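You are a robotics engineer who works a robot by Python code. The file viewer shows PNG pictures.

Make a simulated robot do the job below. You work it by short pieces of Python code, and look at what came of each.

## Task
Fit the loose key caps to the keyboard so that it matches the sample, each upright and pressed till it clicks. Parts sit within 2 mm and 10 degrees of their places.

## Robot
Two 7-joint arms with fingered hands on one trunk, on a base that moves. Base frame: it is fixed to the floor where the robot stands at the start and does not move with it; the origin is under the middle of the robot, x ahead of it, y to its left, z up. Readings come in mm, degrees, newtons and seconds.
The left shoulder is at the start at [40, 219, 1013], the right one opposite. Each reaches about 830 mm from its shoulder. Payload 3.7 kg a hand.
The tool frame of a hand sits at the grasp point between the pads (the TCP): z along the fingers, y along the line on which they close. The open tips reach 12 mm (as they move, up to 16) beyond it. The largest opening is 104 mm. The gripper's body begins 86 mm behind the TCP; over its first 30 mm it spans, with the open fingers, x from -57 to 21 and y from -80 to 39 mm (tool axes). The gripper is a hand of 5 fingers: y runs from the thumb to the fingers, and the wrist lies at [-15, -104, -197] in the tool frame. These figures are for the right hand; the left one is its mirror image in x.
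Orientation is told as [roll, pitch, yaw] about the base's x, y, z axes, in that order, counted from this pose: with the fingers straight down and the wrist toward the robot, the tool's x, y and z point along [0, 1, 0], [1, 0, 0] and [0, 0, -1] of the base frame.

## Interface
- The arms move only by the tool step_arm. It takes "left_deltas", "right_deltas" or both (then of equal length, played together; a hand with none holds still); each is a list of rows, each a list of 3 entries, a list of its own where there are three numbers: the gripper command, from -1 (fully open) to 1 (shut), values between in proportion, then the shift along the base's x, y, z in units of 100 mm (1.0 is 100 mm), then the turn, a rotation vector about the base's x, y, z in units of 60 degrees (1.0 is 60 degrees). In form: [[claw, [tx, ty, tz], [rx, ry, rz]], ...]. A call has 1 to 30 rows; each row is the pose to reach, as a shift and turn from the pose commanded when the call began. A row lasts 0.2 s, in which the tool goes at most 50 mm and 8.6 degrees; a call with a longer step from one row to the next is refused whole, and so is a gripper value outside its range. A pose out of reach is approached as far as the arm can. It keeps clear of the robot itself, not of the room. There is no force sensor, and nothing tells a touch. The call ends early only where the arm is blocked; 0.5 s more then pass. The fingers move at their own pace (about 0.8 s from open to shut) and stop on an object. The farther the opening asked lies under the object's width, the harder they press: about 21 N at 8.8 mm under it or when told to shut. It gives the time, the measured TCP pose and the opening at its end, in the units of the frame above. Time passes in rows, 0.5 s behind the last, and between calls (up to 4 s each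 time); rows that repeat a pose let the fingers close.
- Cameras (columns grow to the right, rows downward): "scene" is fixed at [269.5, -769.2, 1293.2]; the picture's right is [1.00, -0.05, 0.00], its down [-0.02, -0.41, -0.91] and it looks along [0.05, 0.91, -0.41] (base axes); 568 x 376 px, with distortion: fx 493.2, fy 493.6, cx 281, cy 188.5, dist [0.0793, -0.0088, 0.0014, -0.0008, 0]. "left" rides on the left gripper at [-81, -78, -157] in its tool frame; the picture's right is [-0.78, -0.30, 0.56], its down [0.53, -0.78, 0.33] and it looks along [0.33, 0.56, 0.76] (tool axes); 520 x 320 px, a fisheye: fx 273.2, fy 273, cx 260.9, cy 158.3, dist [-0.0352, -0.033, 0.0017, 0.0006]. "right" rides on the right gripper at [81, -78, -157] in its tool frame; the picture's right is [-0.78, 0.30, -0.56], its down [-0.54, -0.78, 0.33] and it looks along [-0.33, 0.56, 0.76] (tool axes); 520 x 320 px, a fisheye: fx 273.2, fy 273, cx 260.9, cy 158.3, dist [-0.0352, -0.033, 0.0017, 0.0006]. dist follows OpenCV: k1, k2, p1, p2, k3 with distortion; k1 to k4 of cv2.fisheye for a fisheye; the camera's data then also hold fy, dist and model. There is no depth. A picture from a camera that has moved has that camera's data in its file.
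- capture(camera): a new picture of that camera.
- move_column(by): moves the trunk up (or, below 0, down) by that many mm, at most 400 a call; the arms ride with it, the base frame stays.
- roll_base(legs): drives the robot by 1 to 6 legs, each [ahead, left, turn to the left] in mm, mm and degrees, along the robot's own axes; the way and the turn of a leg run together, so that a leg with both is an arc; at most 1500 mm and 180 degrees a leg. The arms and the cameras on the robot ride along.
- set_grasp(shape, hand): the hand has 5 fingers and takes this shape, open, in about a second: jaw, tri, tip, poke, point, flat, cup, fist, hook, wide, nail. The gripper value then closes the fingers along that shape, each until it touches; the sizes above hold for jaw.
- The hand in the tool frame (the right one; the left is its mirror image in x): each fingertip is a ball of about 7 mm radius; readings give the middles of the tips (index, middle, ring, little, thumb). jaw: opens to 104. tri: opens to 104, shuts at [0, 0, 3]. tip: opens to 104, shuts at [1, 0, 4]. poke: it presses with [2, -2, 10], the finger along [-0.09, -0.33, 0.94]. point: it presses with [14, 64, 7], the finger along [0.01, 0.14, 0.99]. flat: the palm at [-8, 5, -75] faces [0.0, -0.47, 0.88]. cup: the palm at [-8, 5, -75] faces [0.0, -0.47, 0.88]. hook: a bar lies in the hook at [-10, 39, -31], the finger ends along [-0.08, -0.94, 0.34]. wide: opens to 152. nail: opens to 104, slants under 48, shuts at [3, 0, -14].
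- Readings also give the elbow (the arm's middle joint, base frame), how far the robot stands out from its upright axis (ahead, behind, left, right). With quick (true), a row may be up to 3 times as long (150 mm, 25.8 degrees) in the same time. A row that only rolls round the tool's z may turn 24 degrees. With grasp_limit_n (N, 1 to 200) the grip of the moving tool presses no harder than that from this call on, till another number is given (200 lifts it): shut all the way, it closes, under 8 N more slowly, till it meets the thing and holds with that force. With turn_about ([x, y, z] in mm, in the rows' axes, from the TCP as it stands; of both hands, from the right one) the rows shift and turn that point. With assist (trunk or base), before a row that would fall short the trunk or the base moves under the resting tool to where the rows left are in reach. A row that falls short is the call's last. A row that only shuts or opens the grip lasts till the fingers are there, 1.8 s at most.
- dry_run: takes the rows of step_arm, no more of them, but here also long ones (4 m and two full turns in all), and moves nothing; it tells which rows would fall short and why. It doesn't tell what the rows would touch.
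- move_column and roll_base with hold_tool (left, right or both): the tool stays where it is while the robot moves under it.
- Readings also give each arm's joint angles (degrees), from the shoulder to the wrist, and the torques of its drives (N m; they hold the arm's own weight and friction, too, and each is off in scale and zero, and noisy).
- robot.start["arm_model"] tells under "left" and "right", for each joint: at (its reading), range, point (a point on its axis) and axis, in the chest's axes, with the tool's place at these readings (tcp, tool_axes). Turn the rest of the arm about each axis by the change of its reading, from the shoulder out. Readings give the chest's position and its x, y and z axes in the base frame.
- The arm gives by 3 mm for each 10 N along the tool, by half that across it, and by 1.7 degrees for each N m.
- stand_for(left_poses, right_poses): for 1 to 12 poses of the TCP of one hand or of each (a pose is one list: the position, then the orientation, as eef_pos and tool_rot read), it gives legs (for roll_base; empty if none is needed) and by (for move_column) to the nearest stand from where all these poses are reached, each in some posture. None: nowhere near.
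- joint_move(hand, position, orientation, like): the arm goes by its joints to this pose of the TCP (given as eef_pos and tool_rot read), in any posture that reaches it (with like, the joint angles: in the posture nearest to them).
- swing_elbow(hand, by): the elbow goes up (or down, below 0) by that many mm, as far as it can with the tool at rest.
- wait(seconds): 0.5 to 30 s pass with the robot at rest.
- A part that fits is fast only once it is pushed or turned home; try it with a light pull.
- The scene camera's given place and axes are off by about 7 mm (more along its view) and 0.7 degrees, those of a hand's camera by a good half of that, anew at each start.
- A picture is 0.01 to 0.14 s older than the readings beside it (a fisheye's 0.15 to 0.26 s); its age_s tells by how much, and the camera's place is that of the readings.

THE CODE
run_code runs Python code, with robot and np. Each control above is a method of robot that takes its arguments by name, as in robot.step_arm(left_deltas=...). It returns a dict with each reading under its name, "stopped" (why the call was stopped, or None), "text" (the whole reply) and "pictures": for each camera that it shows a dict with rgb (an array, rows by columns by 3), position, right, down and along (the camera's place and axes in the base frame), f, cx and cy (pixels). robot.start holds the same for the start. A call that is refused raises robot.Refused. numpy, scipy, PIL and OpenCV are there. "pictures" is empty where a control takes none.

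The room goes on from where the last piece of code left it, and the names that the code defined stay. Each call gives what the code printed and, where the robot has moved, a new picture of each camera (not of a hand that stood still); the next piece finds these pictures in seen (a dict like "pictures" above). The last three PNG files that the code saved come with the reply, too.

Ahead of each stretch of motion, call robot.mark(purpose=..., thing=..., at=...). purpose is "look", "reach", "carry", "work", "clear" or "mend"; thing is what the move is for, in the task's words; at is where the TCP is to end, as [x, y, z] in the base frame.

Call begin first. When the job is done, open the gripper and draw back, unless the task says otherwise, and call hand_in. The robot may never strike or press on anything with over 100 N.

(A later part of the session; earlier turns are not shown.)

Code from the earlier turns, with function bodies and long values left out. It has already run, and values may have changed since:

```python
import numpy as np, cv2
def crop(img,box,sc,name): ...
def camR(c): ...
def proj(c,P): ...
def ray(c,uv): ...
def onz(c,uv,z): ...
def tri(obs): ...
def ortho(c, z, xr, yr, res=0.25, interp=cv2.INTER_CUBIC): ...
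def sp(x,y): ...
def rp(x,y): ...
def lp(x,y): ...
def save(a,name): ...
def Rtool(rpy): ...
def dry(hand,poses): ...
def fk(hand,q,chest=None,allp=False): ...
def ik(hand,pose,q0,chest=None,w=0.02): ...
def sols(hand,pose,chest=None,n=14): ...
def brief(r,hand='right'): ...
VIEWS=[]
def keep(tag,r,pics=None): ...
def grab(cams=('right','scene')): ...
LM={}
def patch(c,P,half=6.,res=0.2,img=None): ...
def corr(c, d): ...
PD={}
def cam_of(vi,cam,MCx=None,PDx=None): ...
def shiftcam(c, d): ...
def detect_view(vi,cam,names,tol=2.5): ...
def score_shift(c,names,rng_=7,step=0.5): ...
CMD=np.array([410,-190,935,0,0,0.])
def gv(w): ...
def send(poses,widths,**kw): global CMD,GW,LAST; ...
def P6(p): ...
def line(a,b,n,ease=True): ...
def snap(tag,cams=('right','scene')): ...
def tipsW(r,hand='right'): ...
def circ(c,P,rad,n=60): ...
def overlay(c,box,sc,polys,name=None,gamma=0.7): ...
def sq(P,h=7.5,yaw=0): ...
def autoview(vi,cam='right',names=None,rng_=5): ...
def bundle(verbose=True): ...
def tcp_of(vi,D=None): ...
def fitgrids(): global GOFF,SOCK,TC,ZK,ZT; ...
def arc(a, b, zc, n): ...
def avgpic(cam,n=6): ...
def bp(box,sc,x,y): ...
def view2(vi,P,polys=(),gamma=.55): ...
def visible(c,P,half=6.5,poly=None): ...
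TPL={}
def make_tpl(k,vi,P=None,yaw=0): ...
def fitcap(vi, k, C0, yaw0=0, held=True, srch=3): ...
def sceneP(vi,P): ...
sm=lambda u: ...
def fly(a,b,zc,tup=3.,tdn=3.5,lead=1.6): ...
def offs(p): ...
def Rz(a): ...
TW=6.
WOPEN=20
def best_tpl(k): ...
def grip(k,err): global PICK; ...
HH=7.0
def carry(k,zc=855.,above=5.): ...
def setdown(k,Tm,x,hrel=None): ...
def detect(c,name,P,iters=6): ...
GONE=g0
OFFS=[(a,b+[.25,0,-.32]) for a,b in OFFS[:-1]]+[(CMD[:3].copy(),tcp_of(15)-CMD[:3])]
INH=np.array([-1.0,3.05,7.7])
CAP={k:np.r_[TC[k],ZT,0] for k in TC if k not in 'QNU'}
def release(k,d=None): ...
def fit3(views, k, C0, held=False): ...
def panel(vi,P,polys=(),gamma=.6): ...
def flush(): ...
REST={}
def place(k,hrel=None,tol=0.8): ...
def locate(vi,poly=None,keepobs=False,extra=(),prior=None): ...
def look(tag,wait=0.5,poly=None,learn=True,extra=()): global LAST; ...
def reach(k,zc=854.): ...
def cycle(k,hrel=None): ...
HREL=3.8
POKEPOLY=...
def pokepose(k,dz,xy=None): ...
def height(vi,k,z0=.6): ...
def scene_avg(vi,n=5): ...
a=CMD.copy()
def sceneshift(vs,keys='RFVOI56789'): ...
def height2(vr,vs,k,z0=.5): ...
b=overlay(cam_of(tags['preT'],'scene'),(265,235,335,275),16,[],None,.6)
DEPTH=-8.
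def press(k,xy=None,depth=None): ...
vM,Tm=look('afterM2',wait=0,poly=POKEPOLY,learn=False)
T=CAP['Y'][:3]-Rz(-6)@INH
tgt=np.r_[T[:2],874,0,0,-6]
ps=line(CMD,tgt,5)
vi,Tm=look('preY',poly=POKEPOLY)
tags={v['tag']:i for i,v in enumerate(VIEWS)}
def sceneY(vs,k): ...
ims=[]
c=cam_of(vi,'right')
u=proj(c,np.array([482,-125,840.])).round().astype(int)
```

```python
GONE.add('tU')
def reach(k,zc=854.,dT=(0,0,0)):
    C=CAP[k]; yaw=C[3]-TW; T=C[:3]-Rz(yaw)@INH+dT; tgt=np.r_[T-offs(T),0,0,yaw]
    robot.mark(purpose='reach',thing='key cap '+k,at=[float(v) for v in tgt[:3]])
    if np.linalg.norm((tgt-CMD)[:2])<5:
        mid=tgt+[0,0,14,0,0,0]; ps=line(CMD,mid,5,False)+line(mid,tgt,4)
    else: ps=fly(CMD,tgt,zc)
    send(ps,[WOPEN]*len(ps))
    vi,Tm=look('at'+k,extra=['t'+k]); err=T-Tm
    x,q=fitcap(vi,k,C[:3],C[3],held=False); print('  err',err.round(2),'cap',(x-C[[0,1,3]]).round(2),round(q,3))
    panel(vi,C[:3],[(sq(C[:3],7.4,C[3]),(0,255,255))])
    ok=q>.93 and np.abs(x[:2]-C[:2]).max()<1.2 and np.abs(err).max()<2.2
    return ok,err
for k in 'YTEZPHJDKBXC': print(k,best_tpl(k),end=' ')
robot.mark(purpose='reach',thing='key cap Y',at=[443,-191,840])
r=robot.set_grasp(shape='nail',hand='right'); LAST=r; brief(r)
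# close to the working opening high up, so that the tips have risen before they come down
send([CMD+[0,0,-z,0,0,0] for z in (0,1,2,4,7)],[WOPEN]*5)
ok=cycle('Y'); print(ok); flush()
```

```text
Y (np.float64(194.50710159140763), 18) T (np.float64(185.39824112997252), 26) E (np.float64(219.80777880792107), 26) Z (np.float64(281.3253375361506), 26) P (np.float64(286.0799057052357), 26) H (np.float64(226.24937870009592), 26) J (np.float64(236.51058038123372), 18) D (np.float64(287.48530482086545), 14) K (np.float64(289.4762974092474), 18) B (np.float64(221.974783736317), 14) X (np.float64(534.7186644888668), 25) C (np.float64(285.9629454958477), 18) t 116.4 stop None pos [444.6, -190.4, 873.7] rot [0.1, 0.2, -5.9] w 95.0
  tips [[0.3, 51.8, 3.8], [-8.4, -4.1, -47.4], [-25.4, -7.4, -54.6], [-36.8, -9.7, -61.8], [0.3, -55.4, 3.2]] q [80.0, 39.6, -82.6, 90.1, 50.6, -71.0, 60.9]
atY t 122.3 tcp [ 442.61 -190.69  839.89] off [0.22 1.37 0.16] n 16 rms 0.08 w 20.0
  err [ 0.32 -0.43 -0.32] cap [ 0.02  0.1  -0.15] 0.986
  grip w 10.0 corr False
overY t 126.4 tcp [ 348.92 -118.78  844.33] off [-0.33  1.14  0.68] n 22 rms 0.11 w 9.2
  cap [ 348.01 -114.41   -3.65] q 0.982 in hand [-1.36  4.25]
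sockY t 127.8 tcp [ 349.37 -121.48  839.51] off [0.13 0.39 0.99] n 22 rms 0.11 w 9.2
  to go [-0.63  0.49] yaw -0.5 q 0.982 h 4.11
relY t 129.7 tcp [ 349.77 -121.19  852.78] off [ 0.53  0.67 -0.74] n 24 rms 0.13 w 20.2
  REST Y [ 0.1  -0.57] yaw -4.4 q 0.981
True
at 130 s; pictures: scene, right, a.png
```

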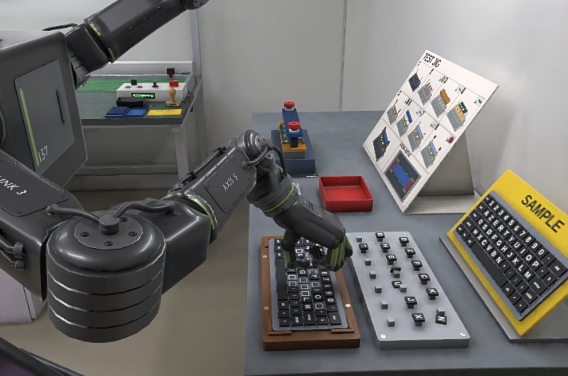

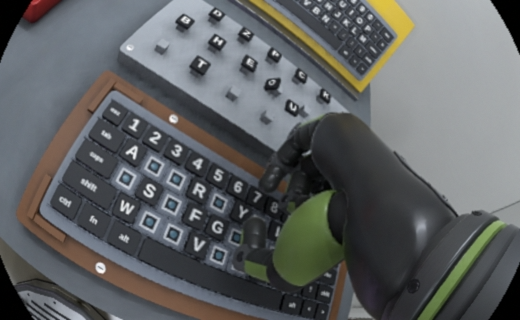

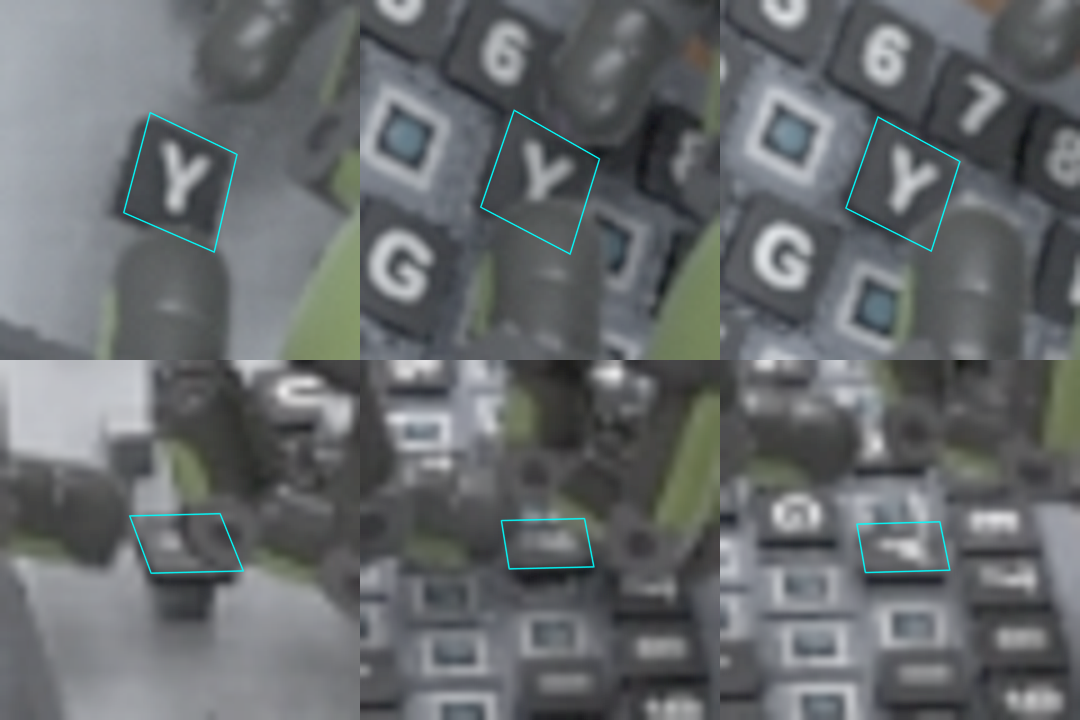

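```python
make_tpl('X',1)
TW=3.; YB=2.5; INC=np.array([-1.15,3.8])
def carry(k,zc=855.,above=5.):
    GONE.add('t'+k)
    yaw=YB-TW; T=np.r_[SOCK[k],ZK+HREL+above]-Rz(yaw)@np.r_[INC,HH]; tgt=np.r_[T-offs(T),0,0,yaw]
    robot.mark(purpose='carry',thing='key cap '+k,at=[float(v) for v in tgt[:3]-[0,0,above]])
    ps=fly(CMD,tgt,zc,tup=4.,tdn=2.6,lead=2.6); send(ps,[0]*len(ps))
    vi,Tm=look('over'+k)
    x,q=fitcap(vi,k,np.r_[SOCK[k],Tm[2]+HH],YB); print('  cap',x.round(2),'q',round(q,3),'in hand',(Rz(-yaw)[:2,:2]@(x[:2]-Tm[:2])).round(2))
    return vi,Tm,x,q
def setdown(k,Tm,x,hrel=None):
    hrel=HREL if hrel is None else hrel
    dy=YB-x[2] if abs(YB-x[2])>2 else 0.
    v=Rz(dy)[:2,:2]@(x[:2]-Tm[:2]); T=np.r_[SOCK[k]-v,ZK+hrel-HH]
    tgt=CMD+np.r_[T-Tm,0,0,dy]; ps=line(CMD,tgt,3)
    ps[0][[0,1,5]]=(CMD+.6*(tgt-CMD))[[0,1,5]]; ps[1][[0,1,5]]=tgt[[0,1,5]]
    send(ps+[tgt],[0]*4)
def finish(k,tol=0.85):
    vi,Tm=look('sock'+k); x,q=fitcap(vi,k,np.r_[SOCK[k],Tm[2]+HH],YB); d=SOCK[k]-x[:2]
    print('  to go',d.round(2),'yaw',x[2].round(1),'q',round(q,3),'h',(Tm[2]+HH-ZK).round(2))
    if q<.9 or np.abs(d).max()>2 or abs(x[2]-YB)>5:
        panel(vi,np.r_[x[:2],Tm[2]+HH],[(sq(np.r_[x[:2],Tm[2]+HH],7.4,x[2]),(0,255,255))]); print('  HALT at socket'); return False
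    release(k,d if np.abs(d).max()>tol else None)
    vr,_=look('rel'+k,wait=0,learn=False)
    x,q=fitcap(vr,k,np.r_[SOCK[k],ZK+1.2],held=False); d=x[:2]-SOCK[k]; REST[k]=x
    print('  REST',k,d.round(2),'yaw',x[2].round(1),'q',round(q,3))
    panel(vr,np.r_[SOCK[k],ZK+1.2],[(sq(np.r_[SOCK[k],ZK+1.2],7.4),(0,255,255))])
    return q>.88 and np.abs(d).max()<1.5 and abs(x[2])<7
def place(k,hrel=None):
    vi,Tm,x,q=carry(k)
    inh=Rz(-CMD[5])[:2,:2]@(x[:2]-Tm[:2])
    if q<.9 or LAST['right_width']<8 or abs(x[2])>14 or np.abs(inh-INC).max()>2.5:
        panel(vi,np.r_[x[:2],Tm[2]+HH]); print('  HALT at carry'); return False
    setdown(k,Tm,x,hrel)
    return finish(k)
for k in 'TE':
    ok=cycle(k); print(k,ok)
    if not ok: break
flush()
```

```text
atT t 132.5 tcp [444.55 -39.32 839.57] off [0.74 0.75 0.55] n 4 rms 0.13 w 20.4
  err [-1.43 -0.02  0.01] cap [-0.01  0.01 -0.49] 0.976
  grip w 10.0 corr True
overT t 136.9 tcp [ 349.43 -103.95  844.01] off [ 0.21 -0.56  0.55] n 19 rms 0.12 w 9.4
  cap [ 348.94 -100.03    3.51] q 0.974 in hand [-0.53  3.91]
sockT t 138.3 tcp [ 347.44 -102.1   838.57] off [-0.54  0.23 -0.09] n 19 rms 0.11 w 9.4
  to go [ 0.41 -0.7 ] yaw 3.4 q 0.975 h 3.17
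relT t 140.2 tcp [ 347.54 -101.8   851.28] off [-0.44  0.53 -2.38] n 20 rms 0.13 w 19.7
  REST T [ 0.29 -0.48] yaw -8.5 q 0.974
T False
at 140 s; pictures: scene, right, a.png
```

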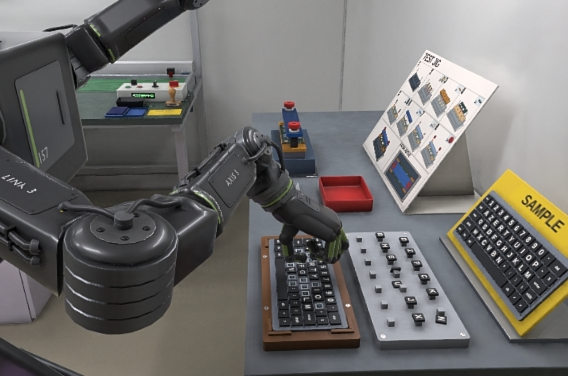

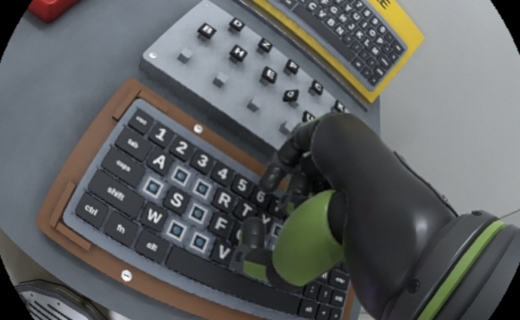

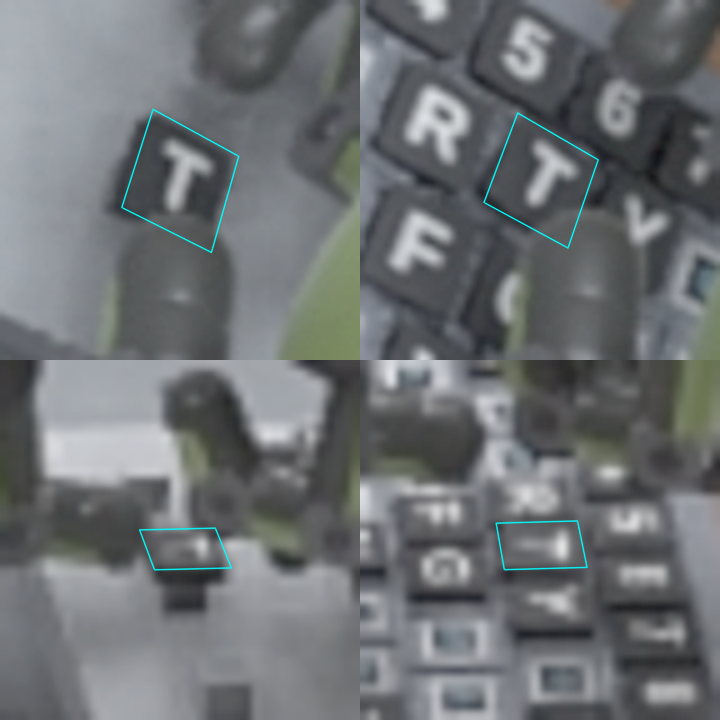

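```python
tags={v['tag']:i for i,v in enumerate(VIEWS)}
ims=[]
for t,z in (('sockT',ZK+3.2),('relT',ZK+1.2),('sockY',ZK+4.1),('relY',ZK+1.2)):
    k=t[-1]; c=cam_of(tags[t],'right'); s=SOCK[k]
    im=ortho(c,z,(s[0]-16,s[0]+16),(s[1]-16,s[1]+16),0.08); im=(255*(im/255.)**.6).astype(np.uint8).copy()
    cv2.rectangle(im,(200-92,200-92),(200+92,200+92),(0,255,255),1); ims.append(im)
save(np.hstack(ims),'a.png')
for t in ('overT','sockT','relT','sockY','relY'): print(t,VIEWS[tags[t]]['r']['right_fingertips'][0],VIEWS[tags[t]]['r']['right_fingertips'][4])
```

```text
overT [2.7, 12.1, -13.4] [3.0, -13.7, -14.5]
sockT [2.7, 12.1, -13.4] [3.0, -13.7, -14.5]
relT [2.3, 18.2, -12.4] [2.9, -17.6, -14.8]
sockY [3.6, 11.4, -14.0] [3.3, -13.7, -15.9]
relY [2.7, 17.5, -13.0] [1.6, -17.6, -15.4]
at 140 s; pictures: a.png
```

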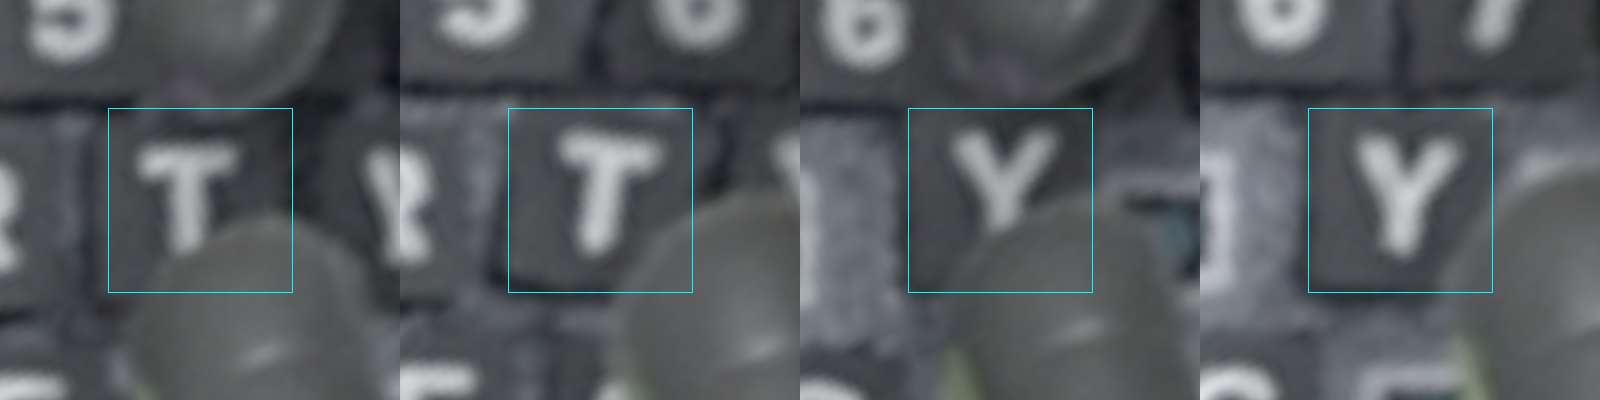

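```python
def release(k,d=None):
    if d is not None: send([CMD+np.r_[d,0,0,0,0]]*2,[0,0])
    p0=CMD.copy()
    robot.mark(purpose='clear',thing='key cap '+k,at=[float(v) for v in p0[:3]+[0,0,15]])
    send([p0,p0,p0+[0,0,.5,0,0,0],p0+[0,0,2,0,0,0],p0+[0,0,8,0,0,0],p0+[0,0,15,0,0,0]],[12.5,12.5]+[WOPEN]*4)
for k in 'EZ':
    ok=cycle(k); print(k,ok)
    if not ok: break
flush()
```

```text
atE t 142.5 tcp [481.91 -77.26 839.58] off [0.03 0.55 0.41] n 4 rms 0.24 w 19.7
  err [-0.76  0.26 -0.01] cap [ 1.07  0.56 -0.91] 0.986
  grip w 10.0 corr False
overE t 146.3 tcp [348.52 -68.26 843.42] off [-0.16 -0.11  0.11] n 14 rms 0.12 w 8.7
  cap [347.78 -63.29   1.04] q 0.971 in hand [-0.78  4.97]
sockE t 147.8 tcp [348.49 -69.03 839.66] off [-0.07 -0.06  0.56] n 15 rms 0.08 w 9.1
  to go [0.01 0.07] yaw 1.2 q 0.973 h 4.26
relE t 149.8 tcp [348.4  -68.88 850.  ] off [-0.16  0.09 -4.1 ] n 15 rms 0.12 w 20.6
  REST E [-0.16 -0.13] yaw -0.9 q 0.987
E True
atZ t 152.6 tcp [520.13 -57.84 839.37] off [0.49 0.6  0.22] n 4 rms 0.29 w 20.6
  err [-0.93  0.08  0.2 ] cap [ 0.08  0.01 -0.98] 0.986
  grip w 10.6 corr False
overZ t 157.0 tcp [348.63 -50.82 843.77] off [ 0.02 -0.15  0.47] n 12 rms 0.12 w 10.2
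  cap [348.2  -47.06   3.61] q 0.974 in hand [-0.46  3.76]
sockZ t 158.7 tcp [347.75 -50.14 839.32] off [-0.3   0.13  0.58] n 11 rms 0.09 w 10.3
  to go [ 0.46 -0.33] yaw 3.5 q 0.974 h 3.92
relZ t 160.7 tcp [348.33 -50.26 853.48] off [ 0.29  0.01 -0.26] n 13 rms 0.13 w 19.8
  REST Z [0.48 0.6 ] yaw -5.0 q 0.989
Z True
at 161 s; pictures: scene, right, a.png
```

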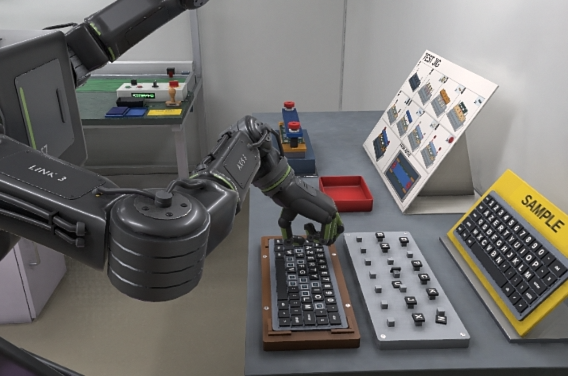

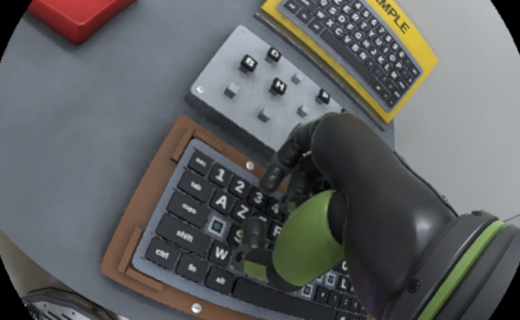

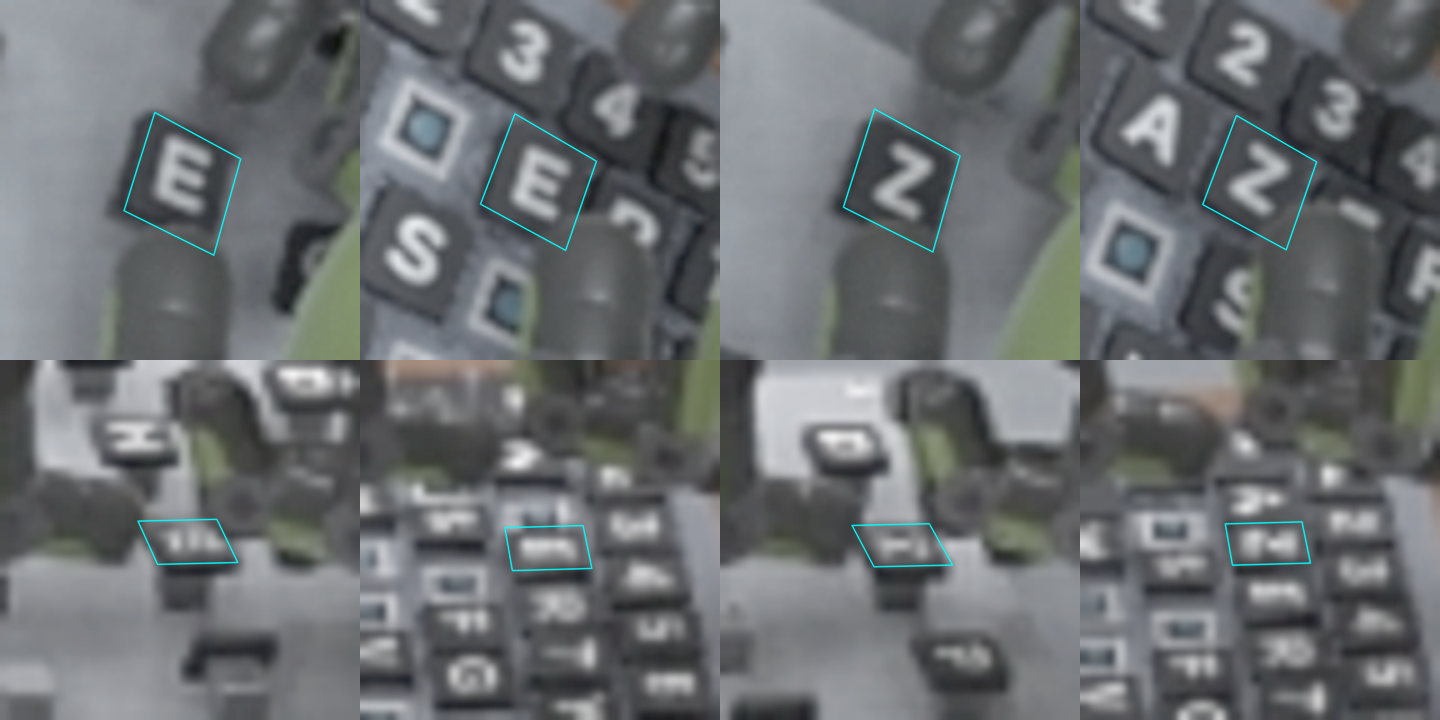

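```python
def refresh(k,nback=14,verbose=True):
    for i in range(len(VIEWS)-1,max(len(VIEWS)-nback,0),-1):
        v=VIEWS[i]
        if (i,'right') not in PD or len(v.get('ob',[]))<9: continue
        c=cam_of(i,'right')
        if visible(c,CAP[k][:3],7.5):
            x,q=fitcap(i,k,CAP[k][:3],CAP[k][3],held=False,srch=2.4); d=x-CAP[k][[0,1,3]]
            if verbose: print(k,v['tag'],d.round(2),round(q,3))
            if q>.9 and np.abs(d[:2]).max()>.55:
                CAP[k][:2]=x[:2]; LM['t'+k]=np.r_[x[:2]+GOFF[k],ZT]
                if abs(x[2])>4: CAP[k][3]=x[2]
            return
    if verbose: print(k,'not seen')
def sceneX(k):
    vs=len(VIEWS)-1; c=cam_of(vs,'scene'); P=np.r_[CAP[k][:2]+GOFF[k],ZT]; Q=detect(c,'t',P)
    return None if Q is None else (onz(c,proj(c,Q)-sceneshift(vs),ZT)-P)[:2].round(2)
for k in 'PHJDKBXC': refresh(k,20); print('   scene',sceneX(k))
```

```text
P relZ [ 0.12  0.05 -1.49] 0.908
   scene [0.26 0.07]
H relZ [-0.39  0.07 -1.23] 0.93
   scene [-0.48  0.07]
J preY [ 0.05  0.05 -1.11] 0.978
   scene [0.17 0.68]
D relZ [ 0.2   0.06 -1.74] 0.917
   scene [0.58 1.43]
K sockT [-0.06 -0.16 -0.07] 0.865
   scene [ 0.35 -0.19]
B relZ [ 0.01 -0.12 -1.62] 0.904
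   scene [0.28 1.89]
X afterM2 [ 0.03  0.62 -1.73] 0.962
   scene [-0.15 -0.1 ]
C sockE [ 0.24 -0.26 -3.56] 0.786
   scene [0.01 0.27]
at 161 s; pictures: none, as the robot has not moved
```

```python
CAP['X'][:2]=TC['X']; LM['tX']=np.r_[TC['X']+GOFF['X'],ZT]
YB=4.
for k in 'PH':
    ok=cycle(k); print(k,ok)
    if not ok: break
flush()
```

```text
atP t 163.4 tcp [520.15 -96.26 839.3 ] off [0.63 0.14 0.06] n 4 rms 0.26 w 19.8
  err [-0.96  0.56  0.27] cap [ 0.13  0.01 -0.67] 0.984
  grip w 10.1 corr False
overP t 168.8 tcp [ 349.39 -188.4   844.46] off [0.48 1.02 0.87] n 25 rms 0.13 w 9.8
  cap [ 348.3  -185.01    1.94] q 0.971 in hand [-1.03  3.41]
sockP t 170.2 tcp [ 349.34 -189.7   838.91] off [0.79 0.84 0.58] n 25 rms 0.11 w 9.8
  to go [-0.09 -0.13] yaw 4.5 q 0.975 h 3.51
relP t 172.2 tcp [ 348.94 -189.97  850.23] off [ 0.39  0.57 -3.1 ] n 26 rms 0.1 w 19.7
  REST P [-0.08 -0.03] yaw 5.4 q 0.991
P True
atH t 175.7 tcp [482.06 -39.98 839.67] off [ 0.31 -0.26  0.59] n 3 rms 0.28 w 19.7
  err [-0.9   0.92 -0.1 ] cap [-0.2   0.08 -0.61] 0.984
  grip w 9.8 corr False
overH t 180.7 tcp [ 332.25 -124.99  844.48] off [ 0.37 -0.05  0.87] n 17 rms 0.1 w 8.8
  cap [ 330.67 -120.94    4.28] q 0.971 in hand [-1.51  4.08]
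sockH t 182.1 tcp [ 332.1  -124.15  839.54] off [0.55 0.61 1.21] n 17 rms 0.08 w 8.8
  to go [-0.19 -0.36] yaw 4.5 q 0.97 h 4.14
relH t 184.2 tcp [ 332.18 -123.73  852.87] off [ 0.64  1.03 -0.46] n 20 rms 0.09 w 19.0
  REST H [-0.1  -0.25] yaw 7.7 q 0.973
H False
at 184 s; pictures: scene, right, a.png
```

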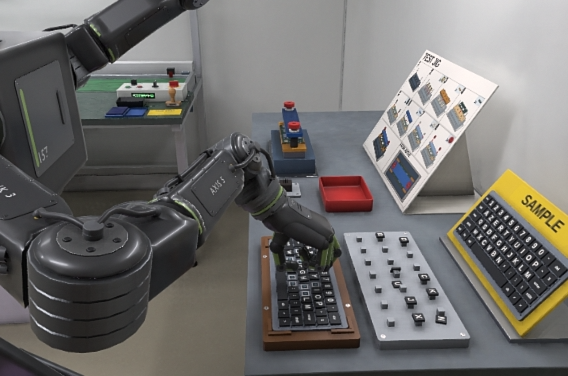

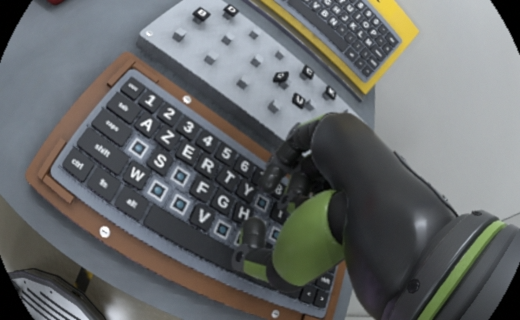

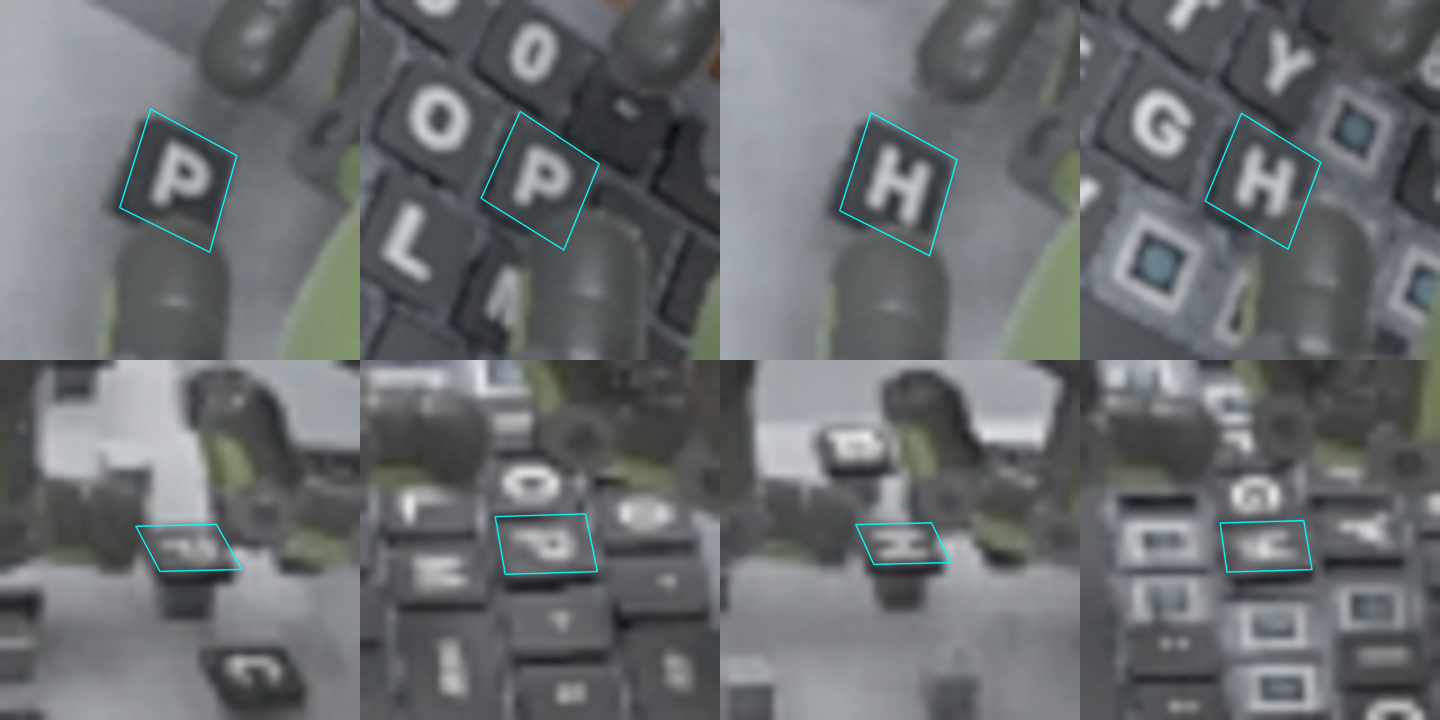

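```python
YB=1.5
for t in ('atT','atE','atZ','atP','atH'):
    i=[j for j,v in enumerate(VIEWS) if v['tag']==t][0]; OFFS.append((VIEWS[i]['cmd'][:3],tcp_of(i)-VIEWS[i]['cmd'][:3]))
for k in 'JD':
    ok=cycle(k); print(k,ok)
    if not ok: break
flush()
```

```text
atJ t 187.0 tcp [ 481.09 -190.76  839.59] off [0.21 0.96 0.11] n 5 rms 0.18 w 19.0
  err [ 0.05 -0.04 -0.02] cap [ 0.18  0.23 -0.6 ] 0.993
  grip w 8.9 corr False
overJ t 190.9 tcp [ 332.77 -141.44  844.2 ] off [1.48 0.91 0.81] n 19 rms 0.11 w 8.8
  cap [ 331.36 -137.87    1.97] q 0.979 in hand [-1.5   3.53]
sockJ t 192.3 tcp [ 330.86 -141.92  838.88] off [0.59 0.76 0.48] n 20 rms 0.1 w 8.8
  to go [0.46 0.23] yaw 1.8 q 0.981 h 3.48
relJ t 194.3 tcp [ 330.56 -142.69  849.93] off [ 0.28 -0.01 -3.46] n 19 rms 0.06 w 20.8
  REST J [-0.18 -0.08] yaw 0.1 q 0.99
J True
atD t 197.9 tcp [520.08 -20.07 839.26] off [1.23 0.05 0.08] n 2 rms 0.2 w 20.8
  err [-0.88  0.24  0.31] cap [ 0.1  -0.07  0.5 ] 0.982
  grip w 10.1 corr False
overD t 203.0 tcp [330.63 -71.68 844.24] off [-0.64  0.75  0.76] n 12 rms 0.09 w 9.6
  cap [330.49 -67.26   3.26] q 0.973 in hand [-0.26  4.42]
sockD t 204.5 tcp [330.57 -72.56 838.89] off [-0.48  1.06  0.44] n 13 rms 0.09 w 9.6
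  to go [-0.18 -0.13] yaw 2.9 q 0.975 h 3.49
relD t 206.5 tcp [330.86 -73.53 850.17] off [-0.18  0.09 -3.28] n 12 rms 0.1 w 20.0
  REST D [ 0.07 -0.14] yaw -0.1 q 0.989
D True
at 207 s; pictures: scene, right, a.png
```

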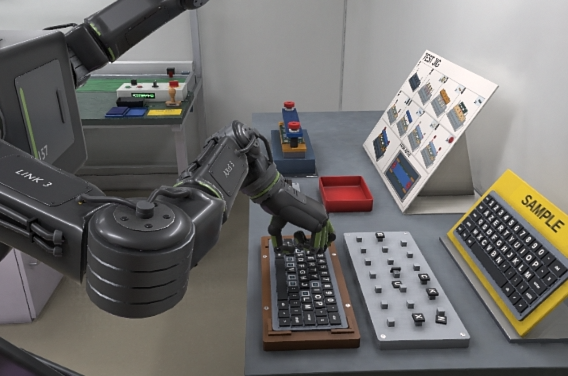

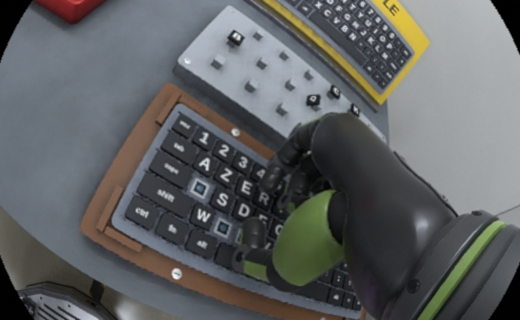

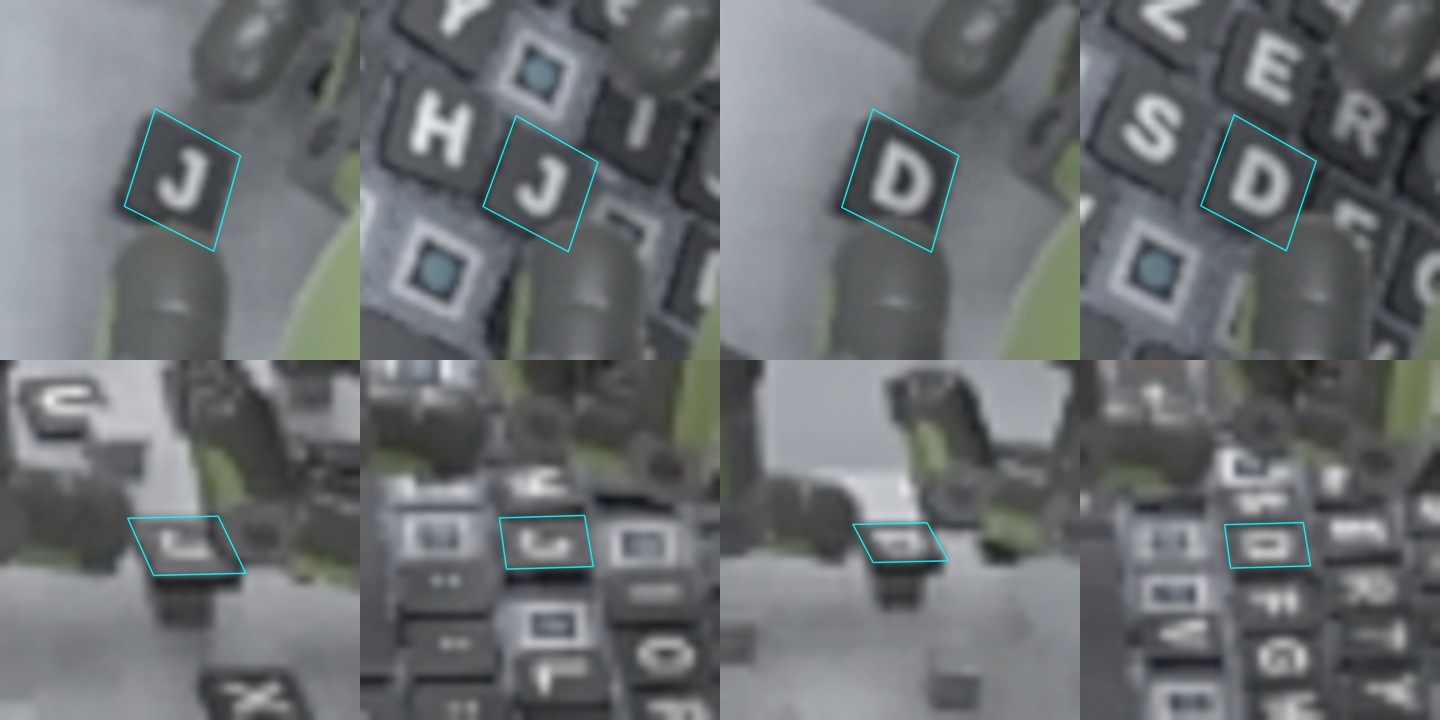

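```python
for k in 'KB':
    ok=cycle(k); print(k,ok)
    if not ok: break
flush()
```

```text
atK t 209.6 tcp [ 519.61 -171.09  840.  ] off [0.64 1.26 0.58] n 2 rms 0.09 w 20.0
  err [-0.43 -0.47 -0.42] cap [-0.02 -0.01  0.09] 0.987
  grip w 9.6 corr False
overK t 214.3 tcp [ 331.82 -159.4   844.17] off [0.92 0.49 0.66] n 20 rms 0.08 w 9.5
  cap [ 331.11 -156.01    2.57] q 0.961 in hand [-0.8   3.37]
sockK t 215.6 tcp [ 330.64 -158.7   838.9 ] off [0.47 0.82 0.35] n 19 rms 0.09 w 9.5
  to go [0.45 0.02] yaw 2.7 q 0.963 h 3.5
relK t 217.6 tcp [ 330.57 -158.72  849.47] off [ 0.41  0.8  -4.08] n 19 rms 0.05 w 18.8
  REST K [0.2 0.3] yaw -4.5 q 0.987
K True
atB t 220.6 tcp [482.43   1.29 839.53] off [1.58 2.61 0.49] n 1 rms 0.02 w 18.8
  err [-1.27 -2.43  0.04] cap [-0.16 -0.04 -0.04] 0.979
  HALT at pick
B False
at 221 s; pictures: scene, right, a.png
```

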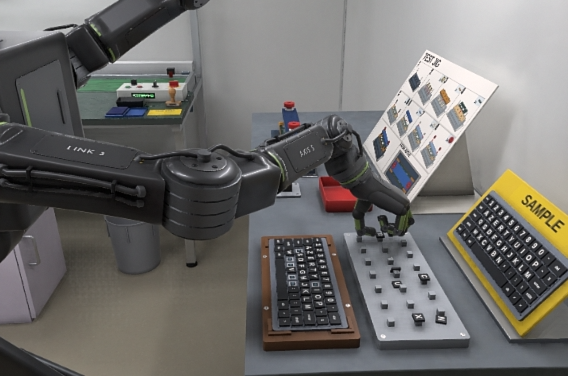

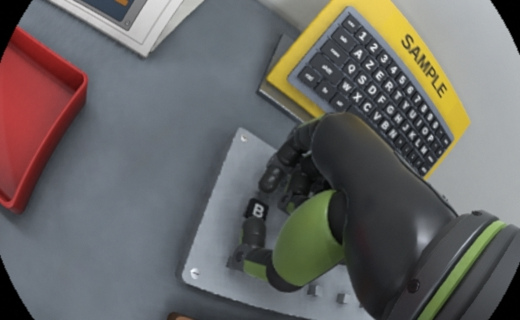

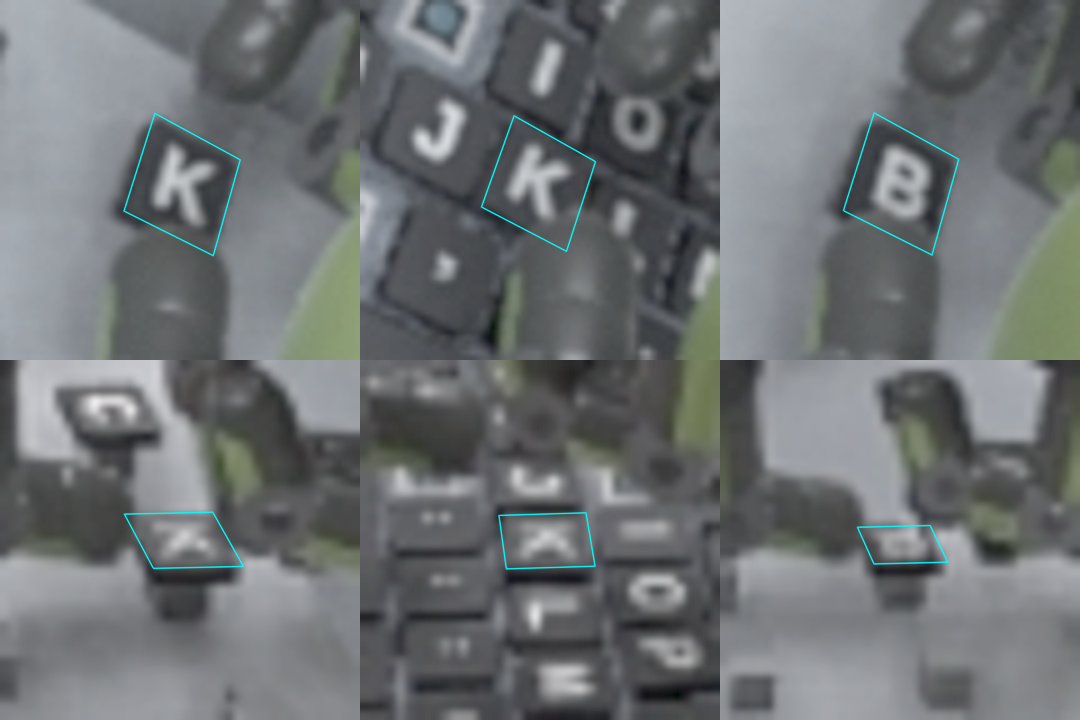

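```python
print(sceneX('B'))
w=grip('B',np.array([-1.27,-2.43,0.04]))
if 8<w<12.5: print(place('B'))
flush()
```

```text
[1.03 2.3 ]
  grip w 9.3 corr True
overB t 225.6 tcp [ 314.34 -115.21  844.2 ] off [0.45 1.08 0.7 ] n 17 rms 0.09 w 8.9
  cap [ 313.34 -111.69    3.09] q 0.973 in hand [-1.09  3.49]
sockB t 227.2 tcp [ 313.68 -115.53  838.95] off [0.23 1.1  0.45] n 17 rms 0.11 w 8.9
  to go [ 0.15 -0.01] yaw 3.1 q 0.976 h 3.54
relB t 229.1 tcp [ 313.47 -116.    852.99] off [ 0.02  0.62 -0.51] n 16 rms 0.06 w 19.7
  REST B [-0.25  0.1 ] yaw 4.1 q 0.985
True
at 229 s; pictures: scene, right, a.png
```

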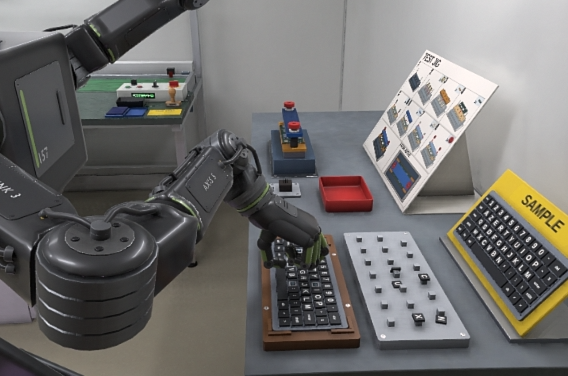

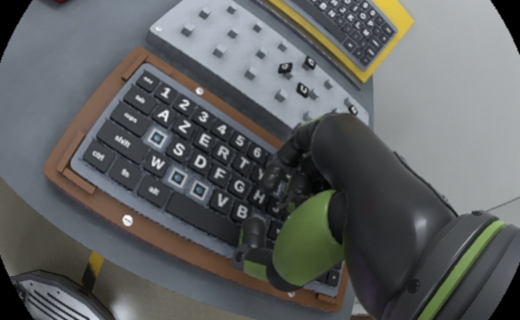

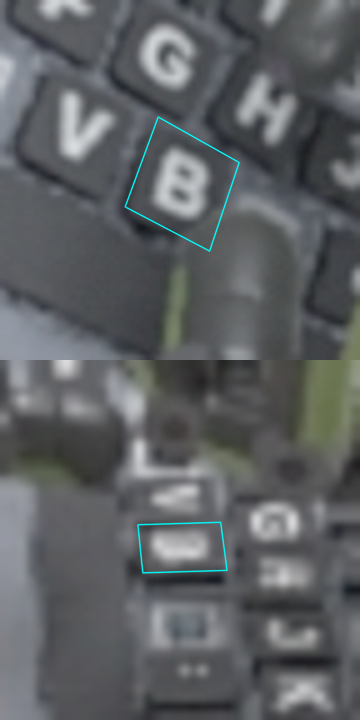

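```python
for k in 'XC':
    ok=cycle(k); print(k,ok)
    if not ok: break
flush()
```

```text
atX t 232.1 tcp [ 481.19 -228.83  840.7 ] off [-0.05  0.76  1.44] n 2 rms 0.07 w 19.7
  err [-0.05  0.1  -1.13] cap [-0.18  0.03 -0.28] 0.932
  grip w 10.0 corr True
overX t 237.1 tcp [313.66 -63.88 843.92] off [-0.21  0.02  0.51] n 9 rms 0.09 w 9.0
  cap [ 3.1366e+02 -6.0340e+01 -1.4000e-01] q 0.938 in hand [-0.09  3.54]
sockX t 238.5 tcp [313.4  -62.41 839.15] off [0.35 0.85 0.45] n 9 rms 0.11 w 9.0
  to go [-0.34 -0.42] yaw 0.1 q 0.936 h 3.75
relX t 240.5 tcp [313.09 -62.96 853.61] off [ 0.04  0.31 -0.09] n 10 rms 0.07 w 19.7
  REST X [-0.06 -0.36] yaw -0.4 q 0.942
X True
atC t 243.6 tcp [ 519.33 -133.17  839.53] off [0.51 0.87 0.13] n 1 rms 0.01 w 19.7
  err [-0.14 -0.46  0.04] cap [-0.06 -0.08 -3.37] 0.985
  grip w 9.6 corr False
overC t 248.2 tcp [315.12 -81.2  844.26] off [1.15 0.24 0.71] n 10 rms 0.07 w 8.9
  cap [314.   -78.35   3.35] q 0.95 in hand [-1.19  2.82]
sockC t 249.7 tcp [313.84 -79.43 839.51] off [1.   0.81 1.02] n 11 rms 0.08 w 8.9
  to go [ 0.43 -0.56] yaw 2.5 q 0.947 h 4.11
relC t 251.7 tcp [313.08 -79.78 850.24] off [ 0.24  0.46 -3.26] n 10 rms 0.04 w 19.3
  REST C [-0.03 -0.16] yaw 2.1 q 0.979
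C True
at 252 s; pictures: scene, right, a.png
```

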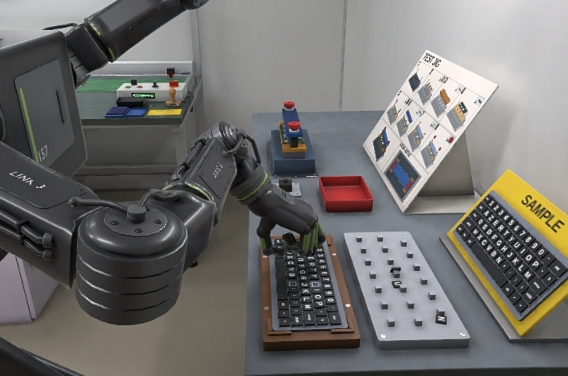

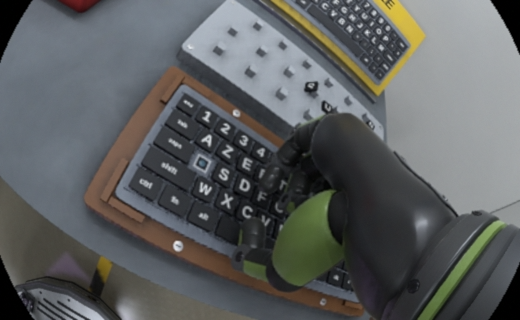

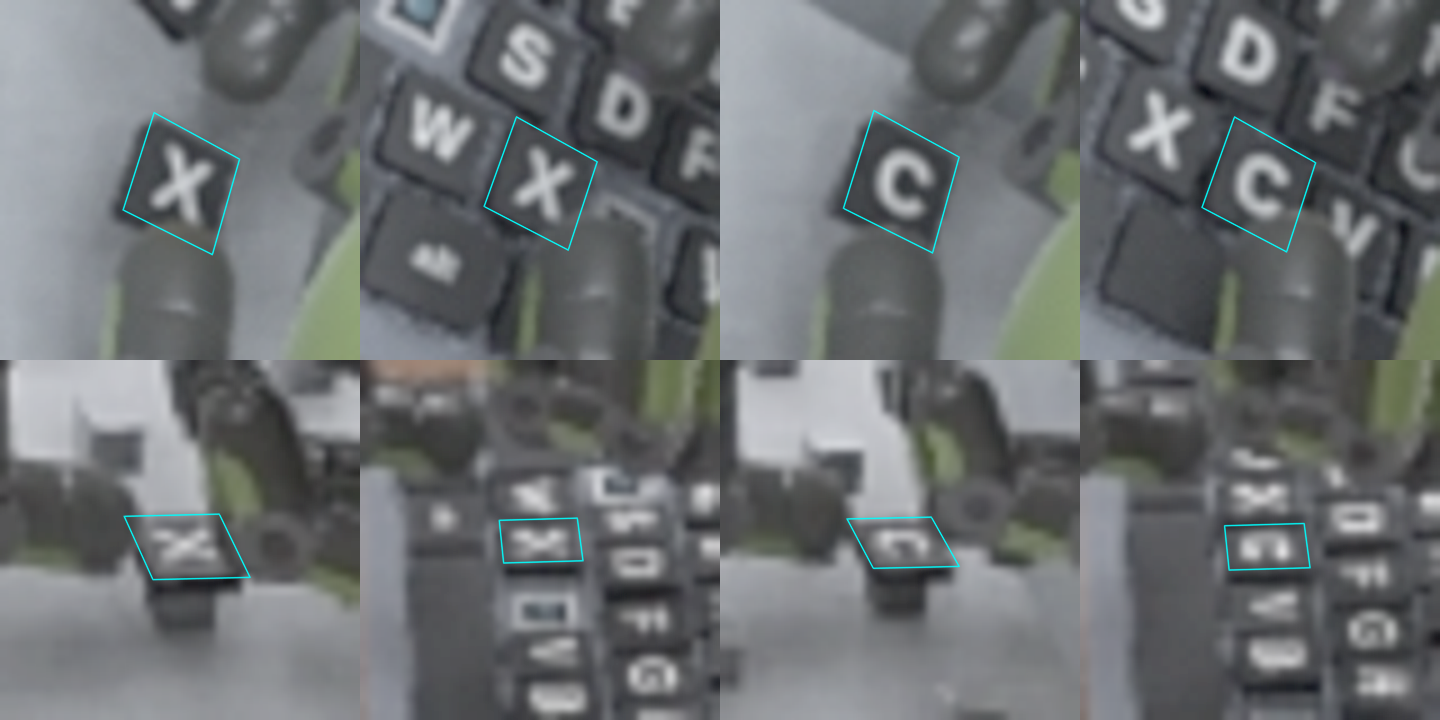

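```python
tags={v['tag']:i for i,v in enumerate(VIEWS)}
def trimulti(P,views):
    obs=[]
    for i,cam in views:
        c=cam_of(i,cam); Q=detect(c,'t',P)
        if Q is not None: obs.append((c,proj(c,Q)-(sceneshift(i) if cam=='scene' else 0)))
    return tri(obs)
print('N',trimulti(LM['tN'],[(4,'right'),(tags['atS'],'right'),(tags['afterM2'],'right'),(1,'right'),(tags['relC'],'scene'),(tags['preT'],'scene')]))
print('U',trimulti(np.array([474,-135,838.4]),[(tags['preY'],'right'),(tags['atY'],'right'),(tags['atX'],'right'),(tags['afterM2'],'right'),(tags['atJ'],'right'),(tags['atK'],'right'),(tags['sockP'],'right')]))
def grid_ortho(i,P,hw=16,res=.08,gam=.7):
    im=ortho(cam_of(i,'right'),P[2],(P[0]-hw,P[0]+hw),(P[1]-hw,P[1]+hw),res); return (255*(im/255.)**gam).astype(np.uint8).copy()
N0=np.array([515.3,-218,838.4]); U0=np.array([474,-135,838.4])
save(np.vstack([np.hstack([grid_ortho(i,N0) for i in (4,tags['atS'],tags['afterM2'],1)]),np.hstack([grid_ortho(tags[t],U0) for t in ('preY','atX','atJ','atK')])]),'a.png')
ims=[]
for t in ('preG','atG2','atJ','atK','atC','atX'):
    c=cam_of(tags[t],'right'); u=proj(c,np.array([480,-104,842.])).round().astype(int)
    ims.append(overlay(c,(u[0]-22,u[1]-22,u[0]+22,u[1]+22),11,[],None,.7)); print(t,u-22)
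save(np.vstack([np.hstack(ims[:3]),np.hstack(ims[3:])]),'b.png')
```

```text
N (array([ 514.79285137, -219.69583431,  838.3468042 ]), [array([ 0. , -0.2]), array([ 0.1, -0.1]), array([-0.,  0.]), array([ 0.1, -0.1]), array([-0. ,  0.2]), array([-0.2, -0. ])])
U (array([ 475.48850636, -135.45463344,  838.2569958 ]), [array([-0. ,  0.1]), array([-0.1,  0.2]), array([ 0. , -0.4]), array([0.2, 0. ]), array([-0.2, -0.1]), array([0.1, 0.1]), array([-0.1,  0.1])])
preG [225 148]
atG2 [238 136]
atJ [121 126]
atK [122 197]
atC [179 224]
atX [72 97]
at 252 s; pictures: a.png, b.png
```

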